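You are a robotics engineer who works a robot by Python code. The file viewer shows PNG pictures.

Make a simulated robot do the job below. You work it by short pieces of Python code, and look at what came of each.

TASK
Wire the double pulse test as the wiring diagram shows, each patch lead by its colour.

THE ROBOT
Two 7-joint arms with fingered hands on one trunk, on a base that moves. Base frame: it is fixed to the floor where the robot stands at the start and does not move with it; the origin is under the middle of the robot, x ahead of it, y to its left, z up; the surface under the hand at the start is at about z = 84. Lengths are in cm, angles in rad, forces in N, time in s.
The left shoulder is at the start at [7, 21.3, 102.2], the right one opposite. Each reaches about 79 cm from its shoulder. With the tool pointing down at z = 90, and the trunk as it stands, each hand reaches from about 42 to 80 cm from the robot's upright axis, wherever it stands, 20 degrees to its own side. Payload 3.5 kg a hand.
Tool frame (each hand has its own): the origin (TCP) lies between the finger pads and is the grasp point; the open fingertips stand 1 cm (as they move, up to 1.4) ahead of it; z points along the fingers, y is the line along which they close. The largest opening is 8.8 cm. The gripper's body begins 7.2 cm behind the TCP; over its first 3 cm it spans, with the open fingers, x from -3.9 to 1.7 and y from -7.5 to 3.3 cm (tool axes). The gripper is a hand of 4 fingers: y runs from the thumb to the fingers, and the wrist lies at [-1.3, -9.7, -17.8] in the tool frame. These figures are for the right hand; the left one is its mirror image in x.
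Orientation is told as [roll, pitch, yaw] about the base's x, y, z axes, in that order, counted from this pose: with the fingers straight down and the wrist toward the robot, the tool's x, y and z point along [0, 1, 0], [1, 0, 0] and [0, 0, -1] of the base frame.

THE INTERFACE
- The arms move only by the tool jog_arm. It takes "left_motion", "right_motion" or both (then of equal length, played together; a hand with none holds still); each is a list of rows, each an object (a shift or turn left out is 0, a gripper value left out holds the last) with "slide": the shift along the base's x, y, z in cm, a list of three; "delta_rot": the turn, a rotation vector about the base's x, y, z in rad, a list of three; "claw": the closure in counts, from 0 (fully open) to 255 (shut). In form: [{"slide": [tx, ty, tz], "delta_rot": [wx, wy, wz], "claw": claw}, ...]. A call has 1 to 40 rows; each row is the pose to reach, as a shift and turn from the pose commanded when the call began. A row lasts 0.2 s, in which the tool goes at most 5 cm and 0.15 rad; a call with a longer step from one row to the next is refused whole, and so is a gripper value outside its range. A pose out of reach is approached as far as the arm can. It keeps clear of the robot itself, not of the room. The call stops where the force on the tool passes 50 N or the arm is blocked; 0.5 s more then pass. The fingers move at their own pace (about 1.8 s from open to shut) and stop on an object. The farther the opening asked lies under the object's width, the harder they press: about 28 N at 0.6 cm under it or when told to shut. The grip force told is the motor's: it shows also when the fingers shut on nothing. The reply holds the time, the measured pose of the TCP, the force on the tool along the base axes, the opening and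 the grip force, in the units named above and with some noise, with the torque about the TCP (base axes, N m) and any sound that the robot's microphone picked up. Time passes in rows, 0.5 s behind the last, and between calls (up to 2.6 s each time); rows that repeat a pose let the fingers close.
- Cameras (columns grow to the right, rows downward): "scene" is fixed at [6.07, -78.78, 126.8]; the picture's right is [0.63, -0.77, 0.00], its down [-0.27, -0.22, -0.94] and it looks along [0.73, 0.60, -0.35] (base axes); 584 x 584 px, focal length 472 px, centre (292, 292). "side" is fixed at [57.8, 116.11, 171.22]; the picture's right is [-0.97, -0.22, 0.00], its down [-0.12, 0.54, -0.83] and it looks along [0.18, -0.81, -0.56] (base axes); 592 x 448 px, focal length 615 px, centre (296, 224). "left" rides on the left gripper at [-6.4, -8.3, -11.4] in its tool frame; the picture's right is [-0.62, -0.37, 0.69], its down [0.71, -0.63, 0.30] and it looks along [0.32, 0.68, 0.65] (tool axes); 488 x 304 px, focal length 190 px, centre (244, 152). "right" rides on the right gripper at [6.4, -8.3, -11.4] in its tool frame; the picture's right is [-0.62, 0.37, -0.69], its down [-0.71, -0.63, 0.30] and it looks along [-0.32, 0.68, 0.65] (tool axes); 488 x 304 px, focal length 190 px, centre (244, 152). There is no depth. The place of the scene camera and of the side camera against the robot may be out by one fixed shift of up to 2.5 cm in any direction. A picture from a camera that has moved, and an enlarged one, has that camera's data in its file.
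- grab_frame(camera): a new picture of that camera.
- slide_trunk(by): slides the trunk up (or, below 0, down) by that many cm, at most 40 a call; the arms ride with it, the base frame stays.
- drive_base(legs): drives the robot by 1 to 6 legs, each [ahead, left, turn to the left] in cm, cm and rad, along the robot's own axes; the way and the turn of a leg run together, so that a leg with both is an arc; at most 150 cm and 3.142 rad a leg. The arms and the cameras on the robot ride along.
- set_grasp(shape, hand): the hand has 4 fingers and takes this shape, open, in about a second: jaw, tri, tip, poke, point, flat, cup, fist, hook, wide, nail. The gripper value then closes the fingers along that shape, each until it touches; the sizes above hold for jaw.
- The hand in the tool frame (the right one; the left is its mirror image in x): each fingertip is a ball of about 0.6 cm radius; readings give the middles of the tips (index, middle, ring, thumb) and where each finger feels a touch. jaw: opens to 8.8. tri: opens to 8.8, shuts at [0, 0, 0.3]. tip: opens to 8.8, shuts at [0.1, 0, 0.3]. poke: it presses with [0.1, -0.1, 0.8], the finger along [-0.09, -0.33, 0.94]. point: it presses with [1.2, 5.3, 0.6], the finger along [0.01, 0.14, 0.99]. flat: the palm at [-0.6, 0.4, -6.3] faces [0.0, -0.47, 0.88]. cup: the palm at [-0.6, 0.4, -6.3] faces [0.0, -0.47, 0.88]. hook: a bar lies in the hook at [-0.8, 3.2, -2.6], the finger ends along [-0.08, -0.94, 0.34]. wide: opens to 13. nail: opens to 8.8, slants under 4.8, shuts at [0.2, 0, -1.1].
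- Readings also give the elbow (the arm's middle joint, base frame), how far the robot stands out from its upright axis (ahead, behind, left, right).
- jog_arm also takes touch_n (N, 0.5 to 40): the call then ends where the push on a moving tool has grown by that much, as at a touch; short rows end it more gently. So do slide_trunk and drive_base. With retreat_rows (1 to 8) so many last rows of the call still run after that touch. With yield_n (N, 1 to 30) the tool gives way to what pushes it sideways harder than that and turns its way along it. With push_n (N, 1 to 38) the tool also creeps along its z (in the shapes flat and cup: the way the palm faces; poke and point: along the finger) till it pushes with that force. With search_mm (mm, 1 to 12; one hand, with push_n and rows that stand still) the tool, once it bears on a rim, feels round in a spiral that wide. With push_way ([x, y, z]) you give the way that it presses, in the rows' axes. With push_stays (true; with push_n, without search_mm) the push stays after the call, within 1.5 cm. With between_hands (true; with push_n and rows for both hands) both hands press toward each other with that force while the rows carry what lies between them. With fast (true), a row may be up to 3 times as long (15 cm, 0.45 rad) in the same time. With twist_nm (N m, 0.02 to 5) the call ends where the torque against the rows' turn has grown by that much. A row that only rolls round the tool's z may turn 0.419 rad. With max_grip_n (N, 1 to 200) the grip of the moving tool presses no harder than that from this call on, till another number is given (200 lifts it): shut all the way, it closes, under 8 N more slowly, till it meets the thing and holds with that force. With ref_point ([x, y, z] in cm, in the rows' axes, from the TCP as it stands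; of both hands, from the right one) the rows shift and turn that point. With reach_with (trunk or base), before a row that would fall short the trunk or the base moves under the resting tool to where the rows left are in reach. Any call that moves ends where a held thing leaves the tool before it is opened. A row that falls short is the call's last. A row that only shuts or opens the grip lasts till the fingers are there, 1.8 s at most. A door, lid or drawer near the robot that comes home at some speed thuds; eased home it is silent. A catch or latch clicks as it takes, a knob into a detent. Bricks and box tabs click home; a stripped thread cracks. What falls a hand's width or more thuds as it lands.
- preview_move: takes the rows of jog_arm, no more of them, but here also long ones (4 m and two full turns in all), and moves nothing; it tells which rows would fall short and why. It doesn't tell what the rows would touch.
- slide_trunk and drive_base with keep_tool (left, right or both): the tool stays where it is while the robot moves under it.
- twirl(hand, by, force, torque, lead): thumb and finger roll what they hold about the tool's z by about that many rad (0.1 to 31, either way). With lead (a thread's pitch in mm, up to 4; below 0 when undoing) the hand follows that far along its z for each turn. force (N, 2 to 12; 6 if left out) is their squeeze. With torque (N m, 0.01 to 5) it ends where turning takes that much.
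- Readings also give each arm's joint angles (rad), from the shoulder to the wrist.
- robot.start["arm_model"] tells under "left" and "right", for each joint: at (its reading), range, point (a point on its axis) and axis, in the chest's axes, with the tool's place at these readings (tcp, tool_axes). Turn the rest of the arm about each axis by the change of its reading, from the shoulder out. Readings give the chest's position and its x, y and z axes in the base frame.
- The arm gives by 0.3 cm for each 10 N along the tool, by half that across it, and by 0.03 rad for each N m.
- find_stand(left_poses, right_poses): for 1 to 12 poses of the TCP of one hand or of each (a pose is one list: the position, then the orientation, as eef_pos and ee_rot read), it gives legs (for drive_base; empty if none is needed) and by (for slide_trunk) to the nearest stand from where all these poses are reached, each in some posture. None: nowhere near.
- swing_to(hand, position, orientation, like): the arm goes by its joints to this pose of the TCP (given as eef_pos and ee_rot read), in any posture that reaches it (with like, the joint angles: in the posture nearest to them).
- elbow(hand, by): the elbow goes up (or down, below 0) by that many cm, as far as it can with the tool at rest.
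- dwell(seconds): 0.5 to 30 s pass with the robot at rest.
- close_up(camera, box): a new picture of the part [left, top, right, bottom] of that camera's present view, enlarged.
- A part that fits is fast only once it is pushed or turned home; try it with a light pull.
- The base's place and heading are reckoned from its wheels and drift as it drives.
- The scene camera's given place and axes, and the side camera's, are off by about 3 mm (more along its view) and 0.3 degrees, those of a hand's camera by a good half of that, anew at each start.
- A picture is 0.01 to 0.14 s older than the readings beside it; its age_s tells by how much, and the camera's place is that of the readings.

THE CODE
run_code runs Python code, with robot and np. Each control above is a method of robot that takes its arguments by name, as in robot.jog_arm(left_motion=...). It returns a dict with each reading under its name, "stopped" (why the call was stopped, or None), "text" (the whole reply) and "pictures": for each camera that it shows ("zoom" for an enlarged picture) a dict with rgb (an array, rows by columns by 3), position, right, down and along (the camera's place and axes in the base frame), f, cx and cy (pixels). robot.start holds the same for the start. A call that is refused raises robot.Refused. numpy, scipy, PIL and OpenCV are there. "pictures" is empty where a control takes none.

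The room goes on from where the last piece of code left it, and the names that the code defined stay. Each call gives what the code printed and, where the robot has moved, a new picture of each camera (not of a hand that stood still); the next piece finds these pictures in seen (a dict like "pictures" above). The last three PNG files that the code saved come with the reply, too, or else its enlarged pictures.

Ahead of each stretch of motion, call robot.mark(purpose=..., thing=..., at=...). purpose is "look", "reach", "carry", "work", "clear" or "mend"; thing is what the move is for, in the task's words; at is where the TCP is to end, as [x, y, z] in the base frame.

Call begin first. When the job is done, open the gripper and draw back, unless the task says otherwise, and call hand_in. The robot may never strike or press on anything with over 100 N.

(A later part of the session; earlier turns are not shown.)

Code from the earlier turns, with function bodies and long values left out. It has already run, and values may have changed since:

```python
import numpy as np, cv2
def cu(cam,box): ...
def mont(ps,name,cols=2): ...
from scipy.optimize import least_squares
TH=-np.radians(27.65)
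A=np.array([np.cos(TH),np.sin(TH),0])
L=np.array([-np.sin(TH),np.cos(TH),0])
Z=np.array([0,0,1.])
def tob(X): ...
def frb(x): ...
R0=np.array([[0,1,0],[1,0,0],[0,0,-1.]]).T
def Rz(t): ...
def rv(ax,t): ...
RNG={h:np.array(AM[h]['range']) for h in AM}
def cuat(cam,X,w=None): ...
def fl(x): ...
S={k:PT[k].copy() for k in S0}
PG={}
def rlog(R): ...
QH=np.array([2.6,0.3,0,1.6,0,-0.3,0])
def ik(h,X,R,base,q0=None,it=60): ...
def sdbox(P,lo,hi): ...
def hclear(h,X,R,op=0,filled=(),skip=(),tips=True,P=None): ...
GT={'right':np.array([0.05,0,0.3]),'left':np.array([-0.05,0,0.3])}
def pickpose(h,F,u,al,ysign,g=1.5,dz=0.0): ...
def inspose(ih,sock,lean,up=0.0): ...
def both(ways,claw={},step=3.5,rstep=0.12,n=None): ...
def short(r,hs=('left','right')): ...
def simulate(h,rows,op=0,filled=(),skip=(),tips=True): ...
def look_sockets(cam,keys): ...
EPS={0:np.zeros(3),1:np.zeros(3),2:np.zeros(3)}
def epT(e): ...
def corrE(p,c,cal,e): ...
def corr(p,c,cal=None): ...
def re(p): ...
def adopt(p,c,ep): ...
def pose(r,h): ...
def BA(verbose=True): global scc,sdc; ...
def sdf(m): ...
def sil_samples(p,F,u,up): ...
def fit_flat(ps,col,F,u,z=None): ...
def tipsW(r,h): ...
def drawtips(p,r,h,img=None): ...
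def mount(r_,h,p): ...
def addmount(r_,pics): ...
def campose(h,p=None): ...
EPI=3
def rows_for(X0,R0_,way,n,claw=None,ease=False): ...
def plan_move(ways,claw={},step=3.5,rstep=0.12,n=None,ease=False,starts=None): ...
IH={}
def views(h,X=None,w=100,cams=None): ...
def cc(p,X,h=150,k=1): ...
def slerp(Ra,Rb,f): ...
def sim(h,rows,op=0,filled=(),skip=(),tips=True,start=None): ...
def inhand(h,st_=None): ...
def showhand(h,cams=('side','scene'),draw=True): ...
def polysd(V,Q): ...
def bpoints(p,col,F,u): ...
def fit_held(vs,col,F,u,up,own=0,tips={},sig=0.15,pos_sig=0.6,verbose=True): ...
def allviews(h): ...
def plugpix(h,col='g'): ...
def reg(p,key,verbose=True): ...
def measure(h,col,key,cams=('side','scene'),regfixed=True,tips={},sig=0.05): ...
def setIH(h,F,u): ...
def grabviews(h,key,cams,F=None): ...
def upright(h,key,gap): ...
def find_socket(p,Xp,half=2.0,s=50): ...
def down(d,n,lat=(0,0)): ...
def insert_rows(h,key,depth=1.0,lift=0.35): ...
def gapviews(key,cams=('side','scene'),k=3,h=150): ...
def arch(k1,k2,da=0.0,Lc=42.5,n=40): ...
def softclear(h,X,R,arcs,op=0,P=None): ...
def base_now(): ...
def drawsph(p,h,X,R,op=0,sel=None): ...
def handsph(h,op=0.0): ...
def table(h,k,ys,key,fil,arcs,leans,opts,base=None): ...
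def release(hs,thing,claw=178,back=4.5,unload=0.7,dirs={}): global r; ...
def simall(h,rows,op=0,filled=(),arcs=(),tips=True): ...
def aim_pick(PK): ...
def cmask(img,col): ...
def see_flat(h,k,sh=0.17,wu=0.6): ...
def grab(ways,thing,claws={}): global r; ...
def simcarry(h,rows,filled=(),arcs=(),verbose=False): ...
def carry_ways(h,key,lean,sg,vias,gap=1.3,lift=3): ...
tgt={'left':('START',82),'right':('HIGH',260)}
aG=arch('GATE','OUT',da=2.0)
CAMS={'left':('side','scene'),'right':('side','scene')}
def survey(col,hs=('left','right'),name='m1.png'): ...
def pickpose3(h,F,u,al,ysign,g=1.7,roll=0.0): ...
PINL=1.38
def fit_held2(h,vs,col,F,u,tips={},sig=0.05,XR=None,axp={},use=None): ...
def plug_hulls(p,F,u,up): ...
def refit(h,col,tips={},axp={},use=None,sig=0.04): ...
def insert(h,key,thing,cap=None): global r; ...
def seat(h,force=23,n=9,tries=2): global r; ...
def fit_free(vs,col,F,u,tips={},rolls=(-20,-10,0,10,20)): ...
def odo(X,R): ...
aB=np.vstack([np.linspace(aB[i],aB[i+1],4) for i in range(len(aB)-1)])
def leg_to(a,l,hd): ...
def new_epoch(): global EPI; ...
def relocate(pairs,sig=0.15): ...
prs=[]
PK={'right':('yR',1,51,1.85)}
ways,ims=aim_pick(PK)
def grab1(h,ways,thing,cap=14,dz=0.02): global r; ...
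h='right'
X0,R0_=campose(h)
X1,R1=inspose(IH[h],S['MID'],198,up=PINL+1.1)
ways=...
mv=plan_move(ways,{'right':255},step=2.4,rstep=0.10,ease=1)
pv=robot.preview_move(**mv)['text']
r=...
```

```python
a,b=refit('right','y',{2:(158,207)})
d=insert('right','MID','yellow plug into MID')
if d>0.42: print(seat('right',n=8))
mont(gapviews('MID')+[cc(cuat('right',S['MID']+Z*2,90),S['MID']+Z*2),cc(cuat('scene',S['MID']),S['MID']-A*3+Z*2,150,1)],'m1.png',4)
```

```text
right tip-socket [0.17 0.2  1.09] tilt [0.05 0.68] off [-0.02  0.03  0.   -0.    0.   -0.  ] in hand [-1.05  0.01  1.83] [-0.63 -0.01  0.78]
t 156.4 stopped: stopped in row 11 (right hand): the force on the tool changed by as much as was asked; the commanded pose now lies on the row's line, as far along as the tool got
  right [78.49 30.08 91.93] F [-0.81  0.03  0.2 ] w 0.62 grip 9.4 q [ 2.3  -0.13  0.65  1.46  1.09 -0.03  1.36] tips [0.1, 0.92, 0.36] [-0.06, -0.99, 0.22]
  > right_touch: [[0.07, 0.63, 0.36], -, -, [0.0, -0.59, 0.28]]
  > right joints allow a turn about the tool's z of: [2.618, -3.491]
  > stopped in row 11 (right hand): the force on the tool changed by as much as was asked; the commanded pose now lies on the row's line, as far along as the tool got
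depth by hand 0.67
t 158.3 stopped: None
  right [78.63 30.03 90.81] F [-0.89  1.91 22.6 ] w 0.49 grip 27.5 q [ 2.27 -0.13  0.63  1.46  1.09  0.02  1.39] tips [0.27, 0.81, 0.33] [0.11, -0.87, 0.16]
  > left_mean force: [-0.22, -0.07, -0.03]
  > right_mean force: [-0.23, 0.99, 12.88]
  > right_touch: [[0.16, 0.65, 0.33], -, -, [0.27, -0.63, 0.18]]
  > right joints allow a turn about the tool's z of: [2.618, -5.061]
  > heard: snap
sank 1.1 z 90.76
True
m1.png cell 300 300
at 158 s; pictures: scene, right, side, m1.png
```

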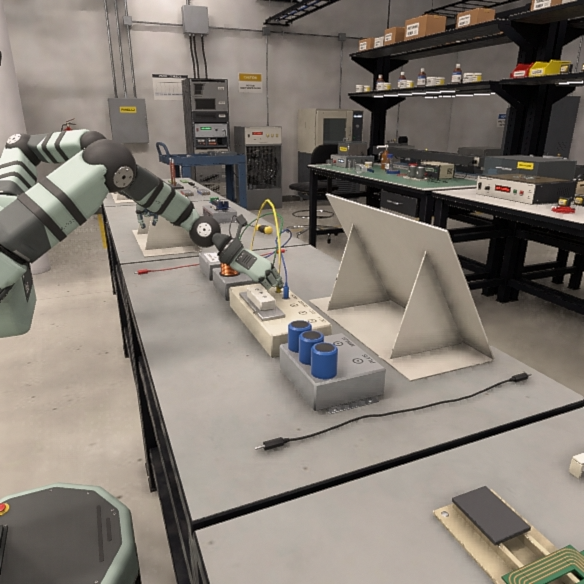

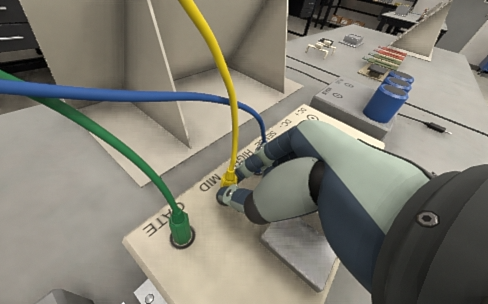

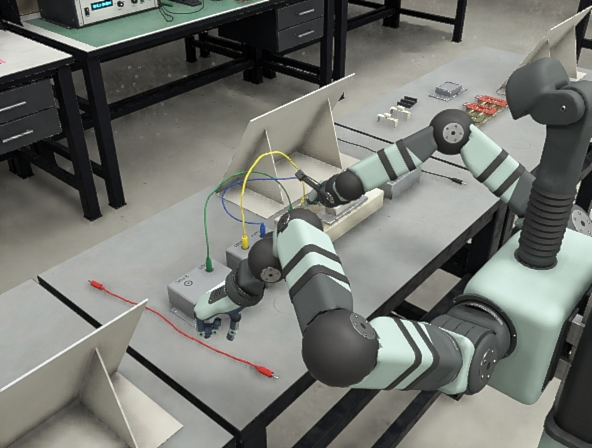

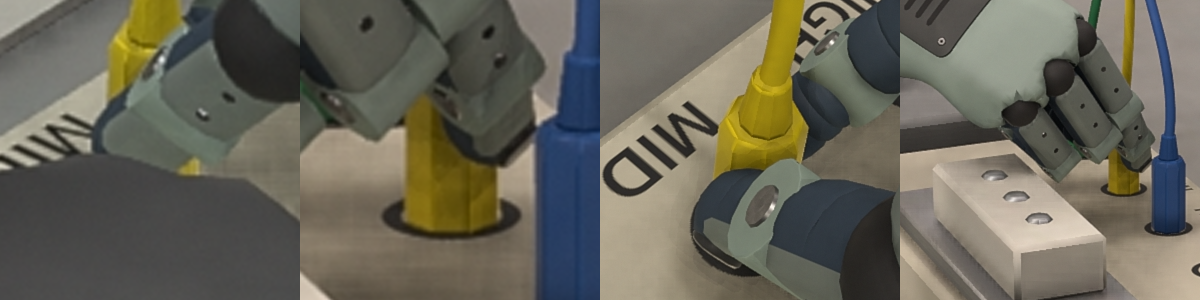

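```python
X,R=campose('right'); dd=-R[:,2]+Z*0.45; dd/=np.linalg.norm(dd)
print([hclear('right',X+dd*t,R,0.5,('HIGH','GATE'),tips=False) for t in(0,1,2,3,5)])
release(['right'],'yellow patch lead',claw=190,back=5.0,dirs={'right':dd})
aR,aK=arch('PLUS','DC+'),arch('MINUS','DC-')
def tab(h,key,fil,arcs,leans,alds,base):
    for ald in alds:
        _,_,ih=pickpose(h,frb([60,0,84.6]),L if h=='left' else -L,np.radians(ald),-1 if h=='left' else 1,g=1.85); o=[]
        for ln in leans:
            X2,R2=inspose(ih,S[key],ln,up=-0.45); q2,e2,m2,P2=ik(h,X2,R2,base,it=50); c=hclear(h,X2,R2,0.0,fil,tips=False)
            o.append(f"{ln}:{c[0]:.1f}{c[1][:3]}/{softclear(h,X2,R2,arcs,0.0,P2):.1f}{'' if (e2<0.3 and q2[1]>-0.27) else '!'}")
        print(h,key,fil,ald,' '.join(o))
b3=(14.5,15,0,102)
tab('left','DC+',('HIGH',),[aB],range(90,151,10),(42,),b3)
tab('left','PLUS',(),[aB],range(70,131,10),(42,),b3)
tab('left','DC+',('HIGH','DC-'),[aB,aK],range(146,177,6),(42,50),b3)
tab('left','PLUS',('MINUS',),[aK],range(110,151,6),(42,51),b3)
tab('left','DC-',('HIGH','DC+'),[aB,aR],range(90,151,10),(46,51),b3)
tab('right','DC-',('HIGH','DC+'),[aB,aR],range(186,217,6),(42,50),(14.5,25,0,102))
tab('right','MINUS',('PLUS','DC+'),[aR],list(range(214,251,6))+[300,310],(46,51),b3)
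tab('right','MINUS',('DC+',),[],range(240,291,10),(42,),b3)
tab('right','PLUS',('MINUS',),[aK],range(240,291,10),(46,),b3)
```

```text
[(0.2873358329485891, 'mod'), (0.3763229866660327, 'mod'), (0.8547960606665881, 'mod'), (1.4452042002122385, 'HIGH'), (2.898438340885507, 'HIGH')]
t 160.7 stopped: None
  right [76.21 29.38 94.71] F [-0.36  0.04  0.  ] w 2.42 grip 0.1 q [ 2.41 -0.08  0.69  1.58  1.12 -0.04  1.38] tips [0.02, 1.71, 0.4] [-0.02, -2.01, 0.2]
  > right joints allow a turn about the tool's z of: [2.269, -5.061]
left DC+ ('HIGH',) 42 90:1.2box/3.0 100:1.2box/4.5 110:1.2box/4.5 120:1.2box/5.1 130:1.1mod/6.1 140:0.7mod/7.2 150:0.9mod/8.4
left PLUS () 42 70:1.2box/12.5! 80:0.5cap/14.5 90:-0.0cap/16.9 100:-0.0cap/19.6 110:-0.2cap/22.1! 120:-0.4cap/22.8! 130:-0.4cap/23.4!
left DC+ ('HIGH', 'DC-') 42 146:-0.0DC-/0.4 152:0.2DC-/0.6! 158:0.5DC-/0.8! 164:0.8DC-/1.1! 170:0.9mod/1.5! 176:1.1mod/1.8!
left DC+ ('HIGH', 'DC-') 50 146:0.1DC-/0.3 152:0.2DC-/0.6! 158:0.4DC-/0.8! 164:0.6DC-/1.0! 170:0.9DC-/1.3! 176:1.2DC-/1.6!
left PLUS ('MINUS',) 42 110:-1.2MIN/-1.1! 116:-0.8MIN/-0.5! 122:-0.4cap/0.1! 128:-0.4cap/0.7! 134:-0.4cap/1.2! 140:-0.5cap/1.7! 146:-0.7cap/2.2!
left PLUS ('MINUS',) 51 110:-0.4MIN/-0.9! 116:-0.4MIN/-0.5! 122:-0.1MIN/0.2! 128:0.4cap/0.6! 134:0.1cap/1.2! 140:-0.1cap/1.7! 146:-0.3cap/2.1!
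left DC- ('HIGH', 'DC+') 46 90:0.3HIG/0.3 100:0.1HIG/0.4 110:0.1HIG/0.5 120:0.8HIG/1.4 130:0.9mod/2.4 140:0.4mod/3.7 150:-0.0mod/3.6
left DC- ('HIGH', 'DC+') 51 90:1.1HIG/0.8 100:0.8HIG/1.0 110:0.7HIG/0.9 120:1.2HIG/1.6 130:1.1mod/2.5 140:0.7mod/3.7 150:0.3mod/3.4
right DC- ('HIGH', 'DC+') 42 186:0.8mod/1.8! 192:0.7mod/1.4 198:0.6DC+/1.1 204:0.3DC+/0.8 210:0.1DC+/0.6 216:-0.1DC+/0.3
right DC- ('HIGH', 'DC+') 50 186:1.1DC+/1.6! 192:0.8DC+/1.3 198:0.5DC+/1.1 204:0.3DC+/0.9 210:0.2DC+/0.6 216:0.1DC+/0.3
right MINUS ('PLUS', 'DC+') 46 214:-0.6cap/2.2 220:-0.4cap/1.6 226:0.1cap/1.1 232:-0.0cap/0.6 238:-0.2PLU/-0.1 244:-0.9PLU/-0.5 250:-0.9PLU/-0.9 300:0.5PLU/-0.6 310:0.7PLU/0.0
right MINUS ('PLUS', 'DC+') 51 214:-0.4cap/2.1 220:-0.1cap/1.7 226:0.2cap/1.2 232:0.5PLU/0.6 238:-0.1PLU/0.1 244:-0.4PLU/-0.5 250:-0.4PLU/-0.9 300:1.0PLU/-1.0 310:1.1PLU/-0.6
right MINUS ('DC+',) 42 240:-0.4cap/99.0 250:-0.2cap/99.0 260:-0.0cap/99.0 270:-0.0cap/99.0 280:0.5cap/99.0 290:1.2box/99.0
right PLUS ('MINUS',) 46 240:-0.3cap/6.2 250:0.2cap/6.4 260:0.8cap/6.6 270:1.5cap/6.6 280:1.5box/6.4 290:1.5box/6.3
at 161 s; pictures: scene, right, side
```

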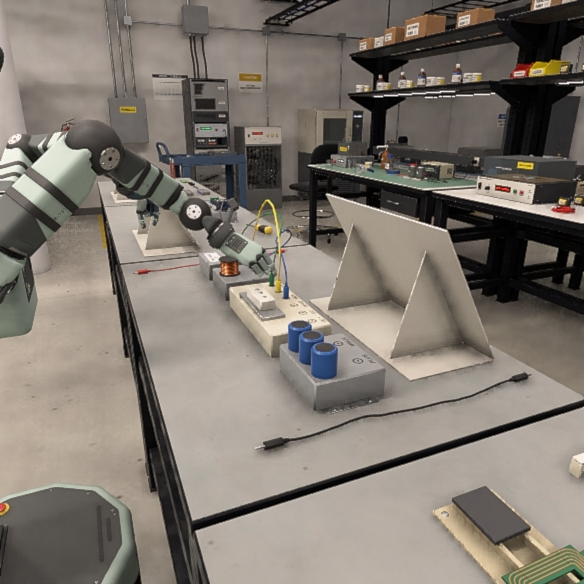

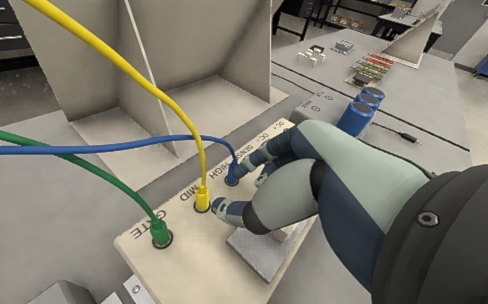

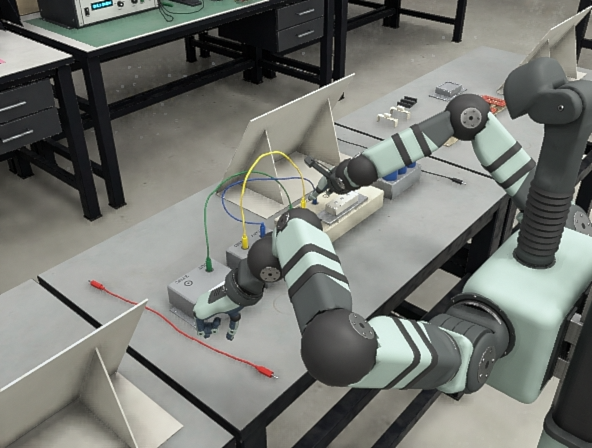

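```python
aY=arch('MID','END',da=-1.5)
for ald in(38,42,46):
    X,R,_=pickpose('left',*PG['rN'],np.radians(ald),-1,1.8); q,e,m,P=ik('left',X,R,base_now(),it=50); s=handsph('left',0.7); W=X+s[:,:3]@R.T
    print(ald,q,round(e,1),hclear('left',X,R,0.7,('OUT',),skip=('table',),P=P),softclear('left',X,R,[aG],0.7,P))
X,R,_=pickpose('left',*PG['rN'],np.radians(41),-1,1.8); X0,R0_=campose('left')
ways={'left':[(X+Z*9-A*0.5+L*3,slerp(R0_,R,0.75)),(X+Z*4.5,R)]}
X0,R0_=campose('right'); Rp=Rz(TH+0.3)@R0
ways['right']=[(X0+frb([-5,-1.5,2.5]),slerp(R0_,Rp,0.08)),(frb([58,17,97]),Rp)]
mv=plan_move(ways,{'left':178,'right':178},step=3.0,rstep=0.115)
print(len(mv['left_motion']),[simall(h,mv[h+'_motion'],0.8,('GATE','OUT','HIGH','MID'),[aG,aB,aY]) for h in ways]); pv=robot.preview_move(**mv)['text']; print(pv.split('\n')[0])
```

```text
38 [ 2.23 -0.16 -0.02  1.6   1.12 -1.11  0.61] 0.0 (0.5267230721477163, 'box') 10.741417356799111
42 [ 2.16 -0.21 -0.1   1.54  1.13 -1.19  0.51] 0.0 (-0.1480291109097931, 'box') 10.247367869544512
46 [ 2.09 -0.26 -0.2   1.47  1.13 -1.28  0.4 ] 0.0 (-0.47749688597515094, 'box') 9.192175818089218
16 [(3.5, 'box', 10.3), (3.3, 'mod', 3.6)]
every row is in reach
at 161 s; pictures: scene, side
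```

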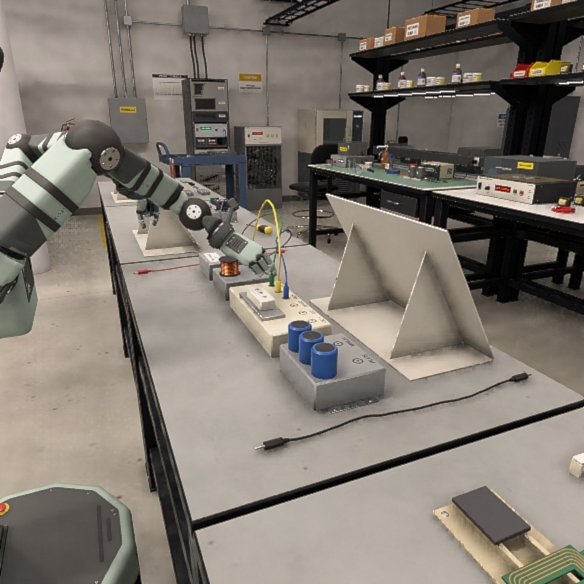

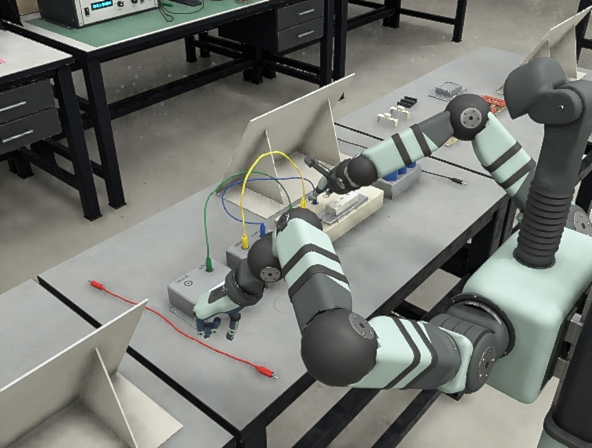

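```python
def yawed(F,u,deg,g=1.8):
    u2=rv(Z,np.radians(deg))@u; return F-u*g+u2*g,u2
for ald,yw in((37,0),(37,-6),(37,6)):
    X,R,ih=pickpose('left',*yawed(*PG['rN'],yw),np.radians(ald),-1,1.8); q,e,m,P=ik('left',X,R,base_now(),it=50); print(ald,yw,tob(R[:,1]),q,hclear('left',X,R,0.7,('OUT',),skip=('table',),P=P))
tab('left','DC+',('HIGH',),[aB],range(95,136,8),(37,),(15,13,0,102))
X,R,_=pickpose('left',*yawed(*PG['rN'],-6),np.radians(37),-1,1.8); X0,R0_=campose('left')
if hclear('left',X,R,0.7,skip=('table',))[0]>1.0:
    ways['left']=[(X+Z*9-A*0.5+L*3,slerp(R0_,R,0.75)),(X+Z*4.5,R)]
    mv=plan_move(ways,{'left':178,'right':178},step=3.0,rstep=0.115); pv=robot.preview_move(**mv)['text']; print(pv.split('\n')[0])
    if 'every row' in pv:
        robot.mark(purpose='reach',thing='red patch lead',at=fl(X)); r=robot.jog_arm(**mv); short(r)
        F,u,im=see_flat('left','rN'); c=campose('left'); Xc=c[0]+c[1]@[-6.7,-8.9,-12]
        mont([im,cc(cuat('scene',Xc),Xc,150,2),cc(cuat('side',Xc),Xc,150,2)]+gapviews('MID'),'m1.png',5)
```

```text
37 0 [-0.12  0.99  0.  ] [ 2.24 -0.15 -0.02  1.62  1.1  -1.1   0.65] (0.7308000872781419, 'box')
37 -6 [-0.01  1.    0.  ] [ 2.27 -0.14  0.04  1.67  1.12 -1.    0.62] (1.4603059830409668, 'box')
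37 6 [-0.22  0.98  0.  ] [ 2.22 -0.17 -0.09  1.58  1.05 -1.2   0.7 ] (0.19562540041466248, 'box')
left DC+ ('HIGH',) 37 95:0.7mod/3.5 103:0.7mod/4.1 111:0.7mod/4.2 119:0.7mod/4.8 127:0.4mod/5.6 135:0.2mod/6.5
every row is in reach
t 164.9 stopped: None
  left [53.47 72.87 89.5 ] F [-0.    0.22 -0.5 ] w 2.8 grip 0.0 q [ 2.36 -0.17  0.02  1.66  1.22 -1.05  0.46] tips [-0.01, 1.88, 0.32] [-0.05, -2.03, 0.32]
  right [58.16 16.86 96.96] F [-0.94  0.3  -0.3 ] w 2.63 grip 0.0 q [ 2.72  1.04  0.94  2.19  1.13 -0.19 -0.7 ] tips [0.01, 1.91, 0.35] [-0.02, -1.94, 0.2]
  > left joints allow a turn about the tool's z of: [2.793, -0.349]
  > right joints allow a turn about the tool's z of: [2.443, -3.491]
rN seen [51.17 72.34 84.66] -> [51.16 72.33 84.66] [-0.99 -0.11  0.  ] fit 0.58 was [51.27 72.57 84.66]
m1.png cell 488 304
at 165 s; pictures: scene, right, left, side
```

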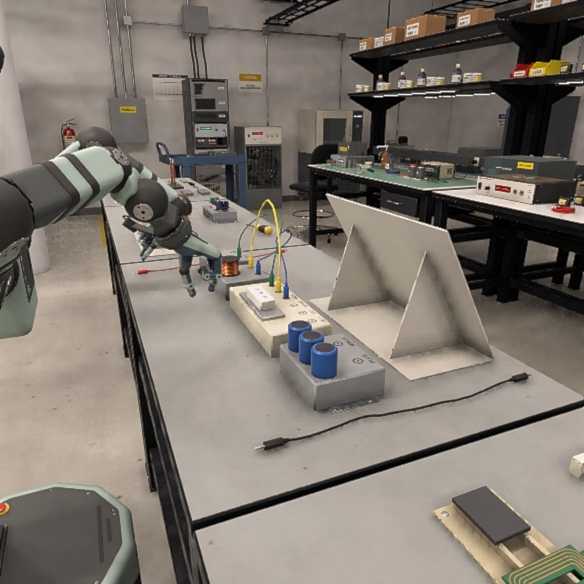

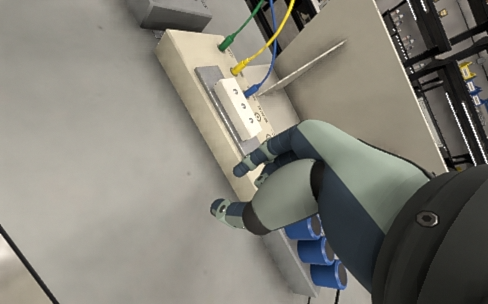

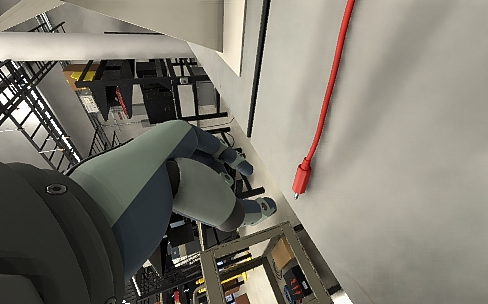

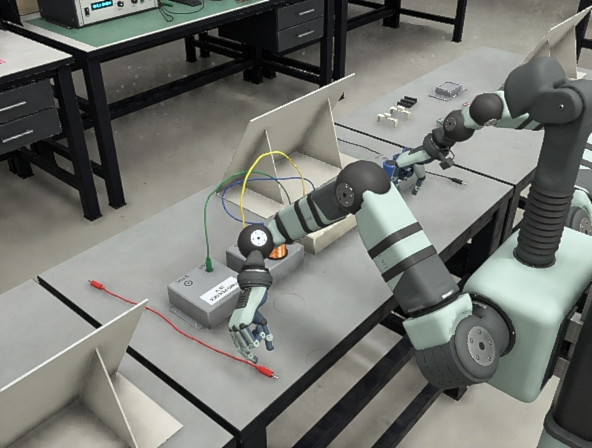

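```python
X,R,IH['left']=pickpose('left',*yawed(F,u,-6),np.radians(37),-1,1.8,dz=0.04)
grab1('left',{'left':[(X+Z*2.2,R),(X,R)]},'red patch lead',cap=14)
```

```text
t 167.3 stopped: None
  left [53.46 72.74 84.97] F [-0.05  0.31  1.5 ] w 0.9 grip 5.1 q [ 2.27 -0.11  0.08  1.67  1.18 -0.97  0.58] tips [0.01, 1.24, 0.41] [0.08, -0.9, 0.31]
  > left_mean force: [0.18, -0.28, 1.32]
  > left_touch: [[-0.16, 1.21, 0.69], -, -, [0.13, -0.41, 0.4]]
  > right_mean force: [-0.18, 0.11, -0.26]
  > left joints allow a turn about the tool's z of: [3.84, -0.524]
[53.16 72.48 84.99]
m1.png cell 300 300
at 167 s; pictures: scene, left, side, m1.png
```

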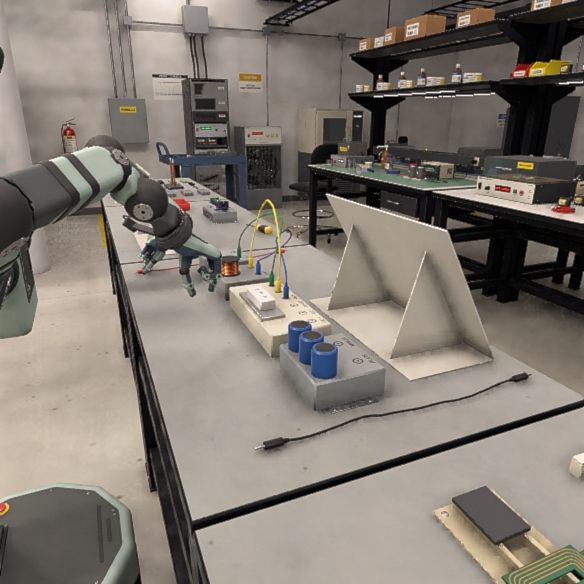

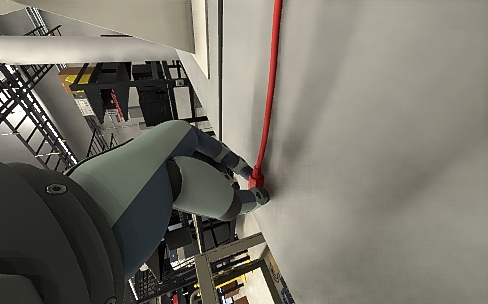

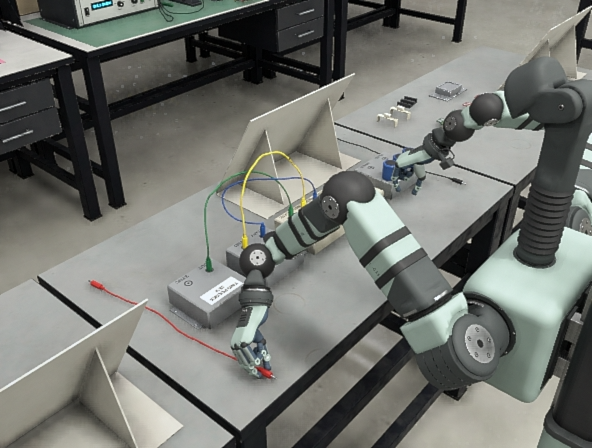

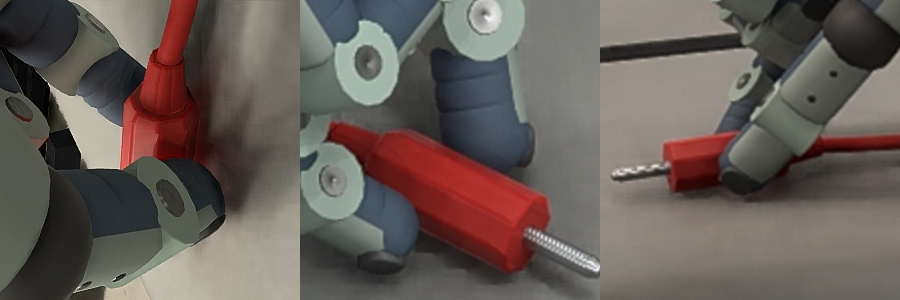

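```python
h='left'; X0,R0_=campose(h); X1,R1=inspose(IH[h],S['DC+'],110,up=PINL+1.2); _,Ri=inspose(IH[h],S['DC+'],95)
ways={h:[(X0+Z*2.5,R0_),(frb([51,73.5,100]),slerp(R0_,Ri,0.35)),(frb([49,72,111]),slerp(R0_,Ri,0.7)),(frb([50,60,111]),Ri)]}
mv=plan_move(ways,{'left':255},step=2.8,rstep=0.10)
simcarry(h,mv[h+'_motion'],('GATE','OUT'),[aG,aY],True); pv=robot.preview_move(**mv)['text']; print(len(mv['left_motion']),pv.split('\n')[0])
q=r['left_joint angles']
for X,R in ways[h]: q,e,m,P=ik(h,X,R,base_now(),q); print(q,round(e,1),tob(R@IH[h][1]))
```

```text
2.7ta/2.6ta/11.3 4.4ta/4.2ta/12.7 6.0ta/5.8ta/14.4 7.7ta/7.4ta/16.2 9.3ta/9.0ta/18.2 11.0ta/10.6ta/20.3 12.7ta/12.0ta/22.6 14.3ta/13.5ta/25.0 15.9ta/14.9ta/27.3 17.4ta/16.2ta/29.6 18.8ta/17.5ta/30.9 20.3ta/18.8ta/31.4 21.9ta/20.2ta/31.9 23.4ta/21.5ta/32.4 24.9ta/22.9ta/33.0 25.9ta/23.8ta/33.1 26.0ta/23.7ta/32.3 26.0ta/23.6ta/31.7 26.1ta/23.5ta/31.1 26.1ta/23.5ta/30.4 26.2ta/23.5ta/29.9 26.2ta/23.5ta/29.2
22 left hand would fall short: row 9, 10, 11, 12, 13, 14, 15, 16, 17, 18, 19, 20, 21, 22 (row 9: joint 1, 5 at its end (1 is at the shoulder); short by 1.5 cm and 0.087 rad; another posture of the arm reaches the last pose; with reach_with the robot looks for a place from which the rows are in reach)
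[ 2.33 -0.17  0.02  1.68  1.13 -1.04  0.55] 0.0 [-1.   -0.01  0.  ]
[ 2.97  0.46  0.35  2.03  1.3  -0.7   0.26] 2.9 [-0.83  0.28 -0.48]
[ 2.97  1.14  1.03  1.93  1.47 -0.62 -0.13] 7.6 [-0.41  0.26 -0.87]
[ 2.69  1.47  1.52  2.32  1.14 -0.48  0.17] 0.0 [ 0. -0. -1.]
at 167 s; pictures: scene, side
```

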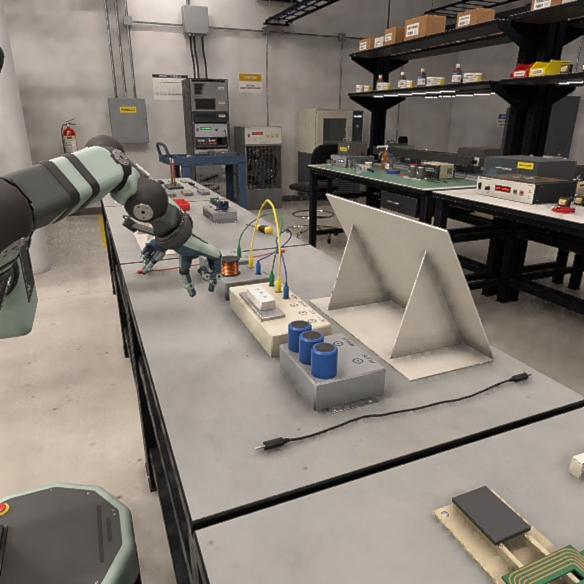

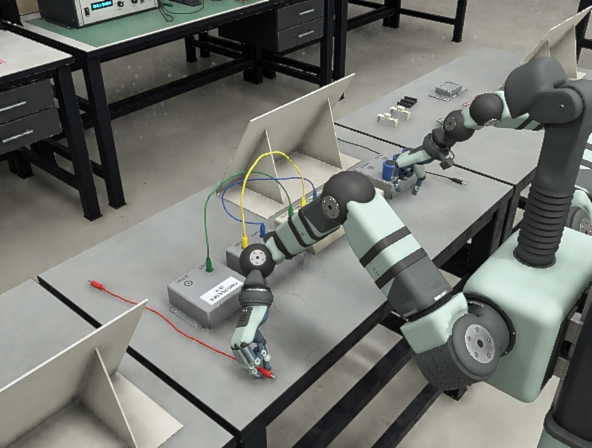

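```python
import inspect
from PIL import Image
for c in ('scene','side','left'):
    p=robot.grab_frame(camera=c)['pictures'][c]
    Image.fromarray(p['rgb']).save(f'now_{c}.png')
print(r['text'])
print(IH['left']); print(PG)
print(base_now())
```

```text
time_s: 167.3
left_eef_pos: [81.11, 39.63, 84.97]
left_ee_rot: [0.648, 0.003, 1.087]
left_wrist_force: [0.1, 0.3, 1.5]
left_mean force: [0.18, -0.28, 1.32]
left_wrist_torque: [0.02, 0.0, 0.01]
left_gripper_width: 0.9
left_grip_force: 5.1
left_shape: tip
left_fingertips: [[0.01, 1.24, 0.41], [0.66, -0.31, -3.94], [2.0, -0.58, -4.63], [0.08, -0.9, 0.31]]
left_touch: [[-0.16, 1.21, 0.69], -, -, [0.13, -0.41, 0.4]]
left_joint angles: [2.274, -0.11, 0.079, 1.667, 1.178, -0.969, 0.583]
left_elbow: [67.61, 30.74, 118.85]
right_eef_pos: [59.34, -12.06, 96.96]
right_ee_rot: [0.003, -0.004, -0.186]
right_wrist_force: [0.1, -1.0, 0.9]
right_mean force: [-0.18, 0.11, -0.26]
right_wrist_torque: [-0.03, 0.0, 0.02]
right_gripper_width: 2.63
right_grip_force: 0.1
right_shape: tip
right_fingertips: [[0.01, 1.91, 0.35], [-0.68, -0.37, -3.97], [-2.07, -0.62, -4.71], [-0.02, -1.94, 0.2]]
right_joint angles: [2.723, 1.044, 0.942, 2.194, 1.129, -0.192, -0.702]
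right_elbow: [23.92, -17.72, 116.83]
left joints allow a turn about the tool's z of: [3.84, -0.524]
trunk travel left (down, up): [-58.5, 25.5]
robot x, y, heading: [31.75, 29.15, -0.483]
stands out: [54.8, 26.5, 35.5, 53.0]
chest position: [31.88, 29.33, 102.09]
chest axes: [[0.8848, -0.466, -0.0029], [0.466, 0.8848, 0.001], [0.0021, -0.0022, 1.0]]
(array([1.36, 0.  , 1.42]), array([ 0.8, -0. ,  0.6]))
{'bL': (array([76.28, 29.06, 84.65]), array([0.47, 0.88, 0.  ])), 'bR': (array([ 52.51, -13.96,  84.65]), array([-0.48, -0.88,  0.  ])), 'gL': (array([75.54, 14.73, 84.65]), array([0.48, 0.88, 0.  ])), 'gR': (array([ 52.25, -28.55,  84.65]), array([-0.47, -0.88,  0.  ])), 'yL': (array([80.07, 22.2 , 84.66]), array([0.38, 0.93, 0.  ])), 'yR': (array([ 62.5 , -13.39,  84.66]), array([-0.47, -0.88,  0.  ])), 'rN': (array([79.09, 40.49, 84.66]), array([-0.93,  0.36,  0.  ])), 'rF': (array([124.91,  23.14,  84.65]), array([ 0.93, -0.37,  0.  ])), 'kN': (array([ 44.9 , -40.81,  84.65]), array([-0.88,  0.48,  0.  ])), 'kF': (array([ 88.25, -63.57,  84.65]), array([ 0.9 , -0.44,  0.  ]))}
(np.float64(14.628120061861518), np.float64(40.77500954574707), np.float64(-0.002173834945869202), np.float64(102.09))
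at 167 s; pictures: now_scene.png, now_side.png, now_left.png
```

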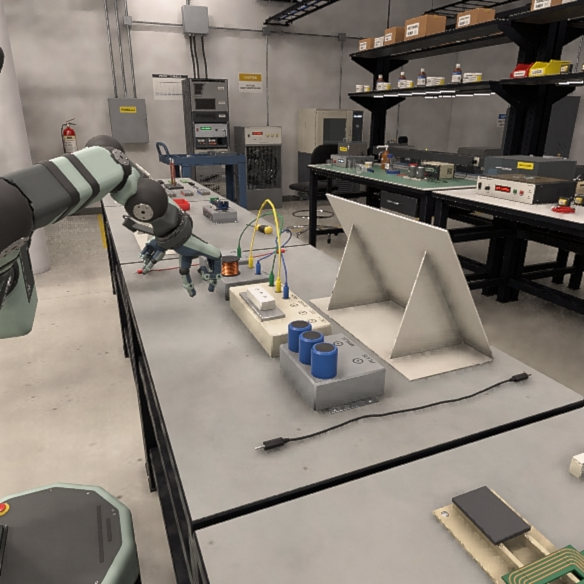

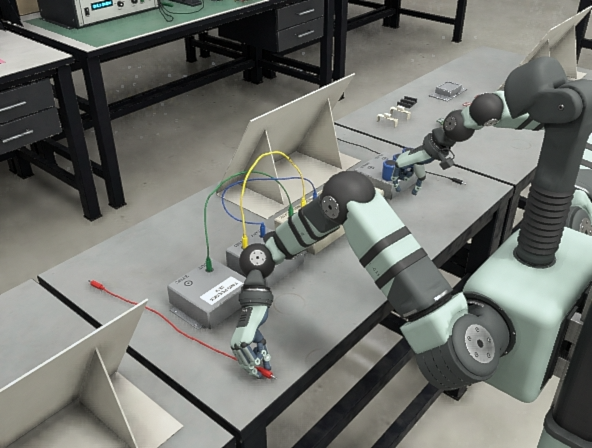

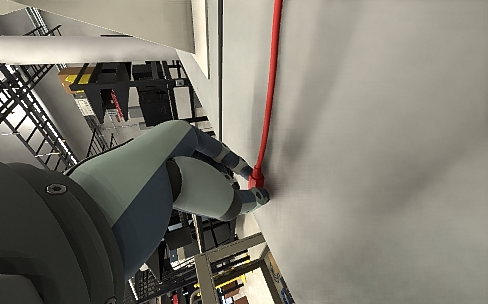

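```python
print(RNG, QH, GT, CAMS, tgt)
print({k:tob(v) for k,v in S.items()})
```

```text
{'left': array([[-1.15,  2.97],
       [-0.4 ,  2.57],
       [-2.57,  2.57],
       [ 0.03,  2.51],
       [-1.47,  1.47],
       [-2.01,  2.01],
       [-3.  ,  3.  ]]), 'right': array([[-1.15,  2.97],
       [-0.4 ,  2.57],
       [-2.57,  2.57],
       [ 0.03,  2.51],
       [-1.47,  1.47],
       [-2.01,  2.01],
       [-3.  ,  3.  ]])} [ 2.6  0.3  0.   1.6  0.  -0.3  0. ] {'right': array([0.05, 0.  , 0.3 ]), 'left': array([-0.05,  0.  ,  0.3 ])} {'left': ('right', 'scene'), 'right': ('side', 'scene')} {'left': ('END', 120), 'right': ('MID', 198)}
{'GATE': array([78.92, 34.95, 89.06]), 'MID': array([78.9 , 30.33, 89.06]), 'HIGH': array([78.88, 25.73, 89.06]), 'SENSE': array([78.86, 21.12, 89.06]), 'DC-': array([78.84, 16.54, 89.06]), 'DC+': array([78.82, 11.94, 89.06]), 'MINUS': array([78.77,  0.91, 89.06]), 'PLUS': array([78.75, -6.06, 89.06]), 'START': array([78.96, 44.98, 89.06]), 'END': array([78.99, 50.98, 89.06]), 'SYNC': array([79.06, 67.98, 89.07]), 'OUT': array([79.07, 62.01, 89.06])}
at 167 s; pictures: none, as the robot has not moved
```

```python
p=cu('side',[60,220,360,440]); Image.fromarray(p['rgb']).save('m1.png')
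```

```text
at 167 s; pictures: m1.png
```

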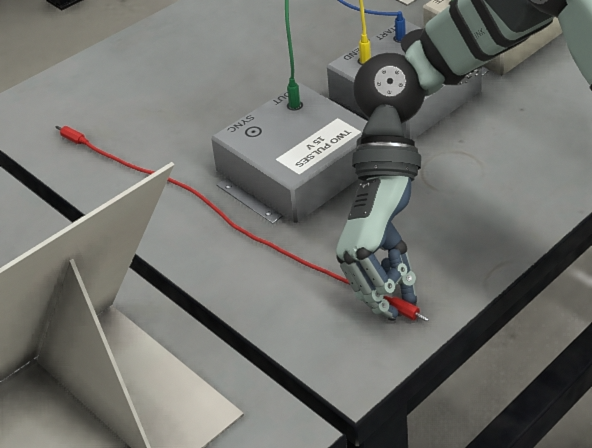

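```python
def orient(h,phi,beta):
    Ft,ut=IH[h]; b=-np.array([0,0,1.]); b=b-ut*(b@ut); b/=np.linalg.norm(b)
    hv=frb([np.cos(np.radians(phi)),np.sin(np.radians(phi)),0]); be=np.radians(beta)
    u=np.cos(be)*hv-np.sin(be)*Z; bw=np.sin(be)*hv+np.cos(be)*Z
    return np.stack([u,bw,np.cross(u,bw)],1)@np.stack([ut,b,np.cross(ut,b)],1).T
X0,R0=campose('left'); print(tob(X0),np.degrees(rlog(orient('left',186.5,0)@R0.T)))
q0=np.array(r['left_joint angles'])
for cz in (114,124):
  print('chest',cz)
  for (a,l,z,ph,be) in [(53,72.5,107,186,0),(50,73,115,186,0),(50,73,122,186,15),(52,73,122,170,25),(52,73,125,150,35),(54,70,125,130,45),(54,66,125,110,50),(54,60,125,95,55),(54,50,125,90,55),(54,40,125,90,55),(54,36,125,90,55)]:
    q,e,m,P=ik('left',frb([a,l,z]),orient('left',ph,be),(14.6,40.8,0,cz),q0,it=80); print((a,l,z,ph,be),round(e,2),round(m,2),q.round(2))
for cz in (102,112,118,124):
    print('chest',cz)
    for bl in (10,15):
        X,R=inspose(IH['left'],S['DC+'],110,0); q,e,m,P=ik('left',X,R,(15,bl,0,cz)); print(' DC+',bl,round(e,2),round(m,2),q.round(2))
        u=frb([np.cos(np.radians(220)),np.sin(np.radians(220)),0]); X,R,ih=pickpose('right',frb([54,-10,84.65]),u,np.radians(45),1,g=1.8); q,e,m,P=ik('right',X,R,(15,bl,0,cz)); print(' pick',bl,round(e,2),round(m,2),q.round(2))
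        X,R=inspose(ih,S['PLUS'],275,0); q,e,m,P=ik('right',X,R,(15,bl,0,cz)); print(' PLUS',bl,round(e,2),round(m,2),q.round(2))
```

```text
[53.16 72.48 84.99] [ 0.06 -0.07  6.17]
chest 114
(53, 72.5, 107, 186, 0) 0.0 0.07 [ 2.39 -0.33 -0.23  1.58  1.16 -1.31  0.3 ]
(50, 73, 115, 186, 0) 1.61 0.0 [ 2.49 -0.4  -0.45  1.6   1.25 -1.43 -0.06]
(50, 73, 122, 186, 15) 1.87 0.0 [ 2.7  -0.4  -0.47  1.56  1.26 -1.43 -0.05]
(52, 73, 122, 170, 25) 1.55 0.0 [ 2.97 -0.2   0.    1.72  1.21 -1.06  0.2 ]
(52, 73, 125, 150, 35) 9.02 0.0 [ 2.97  0.29  0.47  1.82  1.47 -0.7   0.03]
(54, 70, 125, 130, 45) 7.12 0.0 [ 2.97  0.64  0.82  1.89  1.47 -0.5  -0.03]
(54, 66, 125, 110, 50) 2.74 0.0 [ 2.97  0.82  1.06  1.92  1.47 -0.49 -0.19]
(54, 60, 125, 95, 55) 0.0 0.01 [ 2.96  0.85  1.15  1.95  1.33 -0.56 -0.2 ]
(54, 50, 125, 90, 55) 0.0 0.12 [ 2.85  0.64  1.28  1.94  1.2  -0.54  0.01]
(54, 40, 125, 90, 55) 0.0 0.17 [ 2.8   0.35  1.36  1.81  1.15 -0.52  0.2 ]
(54, 36, 125, 90, 55) 0.0 0.18 [ 2.78  0.22  1.37  1.72  1.13 -0.52  0.25]
chest 124
(53, 72.5, 107, 186, 0) 0.0 0.25 [ 2.25 -0.15  0.    1.63  1.12 -1.08  0.64]
(50, 73, 115, 186, 0) 0.0 0.19 [ 2.49 -0.21 -0.06  1.77  1.15 -1.16  0.48]
(50, 73, 122, 186, 15) 0.0 0.18 [ 2.78 -0.19 -0.    1.85  1.16 -1.12  0.54]
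(52, 73, 122, 170, 25) 0.0 0.02 [ 2.94  0.    0.21  2.01  1.13 -0.8   0.63]
(52, 73, 125, 150, 35) 3.45 0.0 [ 2.97  0.5   0.61  2.14  1.47 -0.48  0.41]
(54, 70, 125, 130, 45) 1.97 0.0 [ 2.97  0.81  0.85  2.23  1.47 -0.3   0.26]
(54, 66, 125, 110, 50) 0.0 0.01 [ 2.95  0.99  1.01  2.28  1.4  -0.29  0.04]
(54, 60, 125, 95, 55) 0.0 0.16 [ 2.81  1.03  1.16  2.29  1.25 -0.32 -0.03]
(54, 50, 125, 90, 55) 0.0 0.24 [ 2.72  0.73  1.25  2.27  1.09 -0.28  0.21]
(54, 40, 125, 90, 55) 0.0 0.24 [ 2.72  0.37  1.25  2.13  0.96 -0.26  0.44]
(54, 36, 125, 90, 55) 0.0 0.25 [ 2.72  0.23  1.27  2.04  0.94 -0.27  0.5 ]
chest 102
 DC+ 10 0.0 0.51 [ 2.32  0.11  0.35  1.68 -0.1   0.31  0.68]
 pick 10 0.4 0.0 [ 2.3  -0.4   0.47  1.68  1.35 -0.77  0.33]
 PLUS 10 0.0 0.76 [ 2.2   0.52  0.3   1.34 -0.37 -0.43  0.06]
 DC+ 15 0.0 0.38 [ 2.31 -0.02  0.4   1.62 -0.01  0.32  0.81]
 pick 15 0.0 0.07 [ 2.34 -0.33  0.39  1.81  1.23 -0.68  0.38]
 PLUS 15 0.0 0.78 [ 2.18  0.61  0.29  1.26 -0.39 -0.54  0.01]
chest 112
 DC+ 10 0.0 0.52 [ 2.05  0.12  0.35  1.61 -0.17  0.47  0.55]
 pick 10 0.45 0.0 [ 1.98 -0.4   0.43  1.56  1.35 -0.62  0.47]
 PLUS 10 0.0 0.92 [ 1.96  0.51  0.32  1.27 -0.45 -0.31 -0.04]
 DC+ 15 0.0 0.39 [ 2.04 -0.01  0.4   1.55 -0.06  0.48  0.69]
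 pick 15 0.0 0.07 [ 2.02 -0.33  0.35  1.69  1.23 -0.54  0.52]
 PLUS 15 0.0 0.99 [ 1.93  0.6   0.33  1.19 -0.48 -0.43 -0.07]
chest 118
 DC+ 10 0.0 0.51 [ 1.88  0.11  0.34  1.5  -0.23  0.52  0.48]
 pick 10 0.75 0.0 [ 1.77 -0.4   0.38  1.41  1.37 -0.54  0.48]
 PLUS 10 0.0 0.9 [ 1.78  0.49  0.35  1.16 -0.51 -0.28 -0.07]
 DC+ 15 0.0 0.38 [ 1.86 -0.02  0.39  1.44 -0.11  0.54  0.61]
 pick 15 0.0 0.06 [ 1.82 -0.34  0.3   1.55  1.24 -0.47  0.55]
 PLUS 15 0.0 0.92 [ 1.74  0.58  0.37  1.07 -0.54 -0.4  -0.09]
chest 124
 DC+ 10 0.0 0.49 [ 1.69  0.09  0.33  1.35 -0.29  0.54  0.43]
 pick 10 1.57 0.0 [ 1.54 -0.4   0.29  1.18  1.38 -0.49  0.45]
 PLUS 10 0.0 0.86 [ 1.57  0.45  0.39  0.98 -0.57 -0.28 -0.07]
 DC+ 15 0.0 0.37 [ 1.67 -0.03  0.37  1.29 -0.17  0.56  0.54]
 pick 15 0.0 0.04 [ 1.61 -0.36  0.23  1.35  1.24 -0.44  0.53]
 PLUS 15 0.0 0.83 [ 1.51  0.54  0.43  0.86 -0.61 -0.41 -0.08]
at 167 s; pictures: none, as the robot has not moved
```

```python
X0,R0=campose('left')
ways={'left':[(X0+Z*2.0,R0),(frb([52.5,73.3,95]),orient('left',179,10))]}
mv=plan_move(ways,claw={'left':255},step=2.0,rstep=0.08)
rows=[{'claw':255}]+mv['left_motion']
pv=robot.preview_move(left_motion=rows)['text']; print(pv[:300])
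if 'every row' in pv:
    robot.mark(purpose='carry',thing='red patch lead',at=fl(frb([52.5,73.3,119])))
    r=robot.jog_arm(left_motion=rows,max_grip_n=13); short(r,['left'])
    if r['left_gripper_width']>0.7 and not r['stopped']:
        r=robot.slide_trunk(by=24); short(r)
```

```text
every row is in reach
left fingertips at the last pose, as now bent (base frame): [[81.4, 42.0, 94.6], [81.8, 39.9, 98.9], [80.8, 40.1, 100.0], [80.3, 40.1, 94.8]]
t 169.2 stopped: None
  left [52.71 73.59 95.11] F [-0.08 -0.72  0.9 ] w 1.06 grip 5.3 q [ 2.62 -0.11  0.08  1.8   1.2  -0.97  0.51] tips [-0.06, 1.15, 0.27] [-0.04, -0.86, 0.27]
  > left_touch: [[-0.15, 0.8, 0.38], -, -, [-0.08, -0.42, 0.33]]
  > left joints allow a turn about the tool's z of: [3.84, -0.524]
t 172.7 stopped: None
  left [ 52.89  73.65 118.88] F [ 0.05 -0.09 -0.5 ] w 1.06 grip 6.3 q [ 2.62 -0.1   0.08  1.81  1.2  -0.97  0.52] tips [-0.06, 1.15, 0.27] [-0.04, -0.86, 0.27]
  right [ 58.31  17.01 120.88] F [-0.37  0.49  0.8 ] w 2.63 grip 0.1 q [ 2.72  1.04  0.94  2.19  1.13 -0.19 -0.7 ] tips [0.01, 1.91, 0.35] [-0.02, -1.94, 0.2]
  > left_touch: [[-0.13, 0.83, 0.33], -, -, [-0.02, -0.52, 0.34]]
at 173 s; pictures: scene, right, left, side
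```

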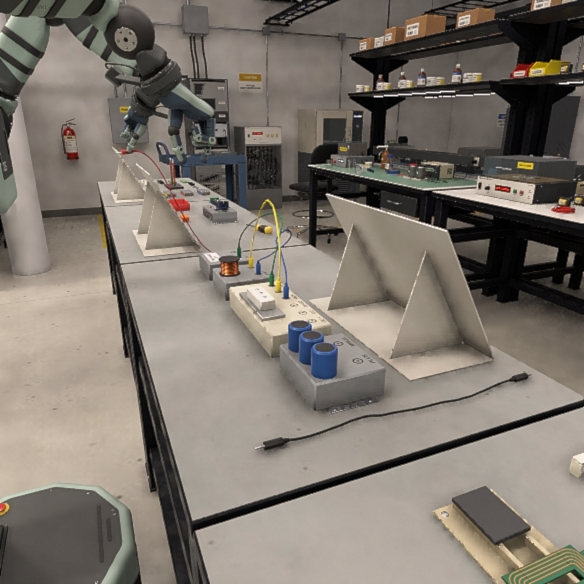

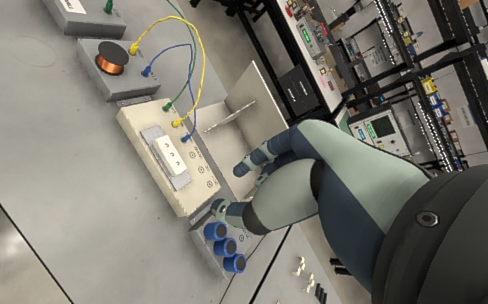

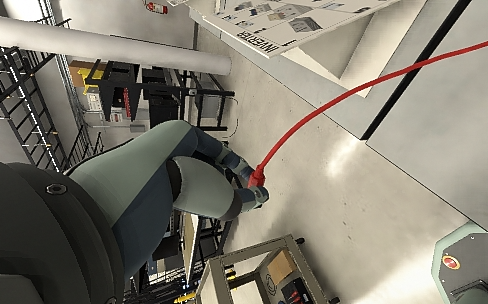

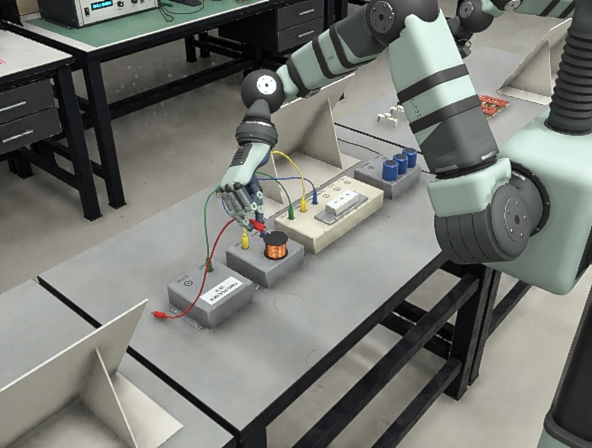

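```python
X,R=campose('left'); vs=views('left',X,100,['side','scene'])
mont([cc(vs[0],X,200),cc(vs[1],X,200,k=2),cc(vs[2],X,200,k=2)],'m1.png',3)
p1=cu('side',[130,170,330,345]); p2=cu('scene',[100,130,260,290]); mont([p1,p2],'m2.png',2)
print(p1['rgb'].shape,p2['rgb'].shape)
```

```text
m1.png cell 400 400
m2.png cell 592 584
(448, 592, 3) (584, 584, 3)
at 173 s; pictures: m1.png, m2.png
```

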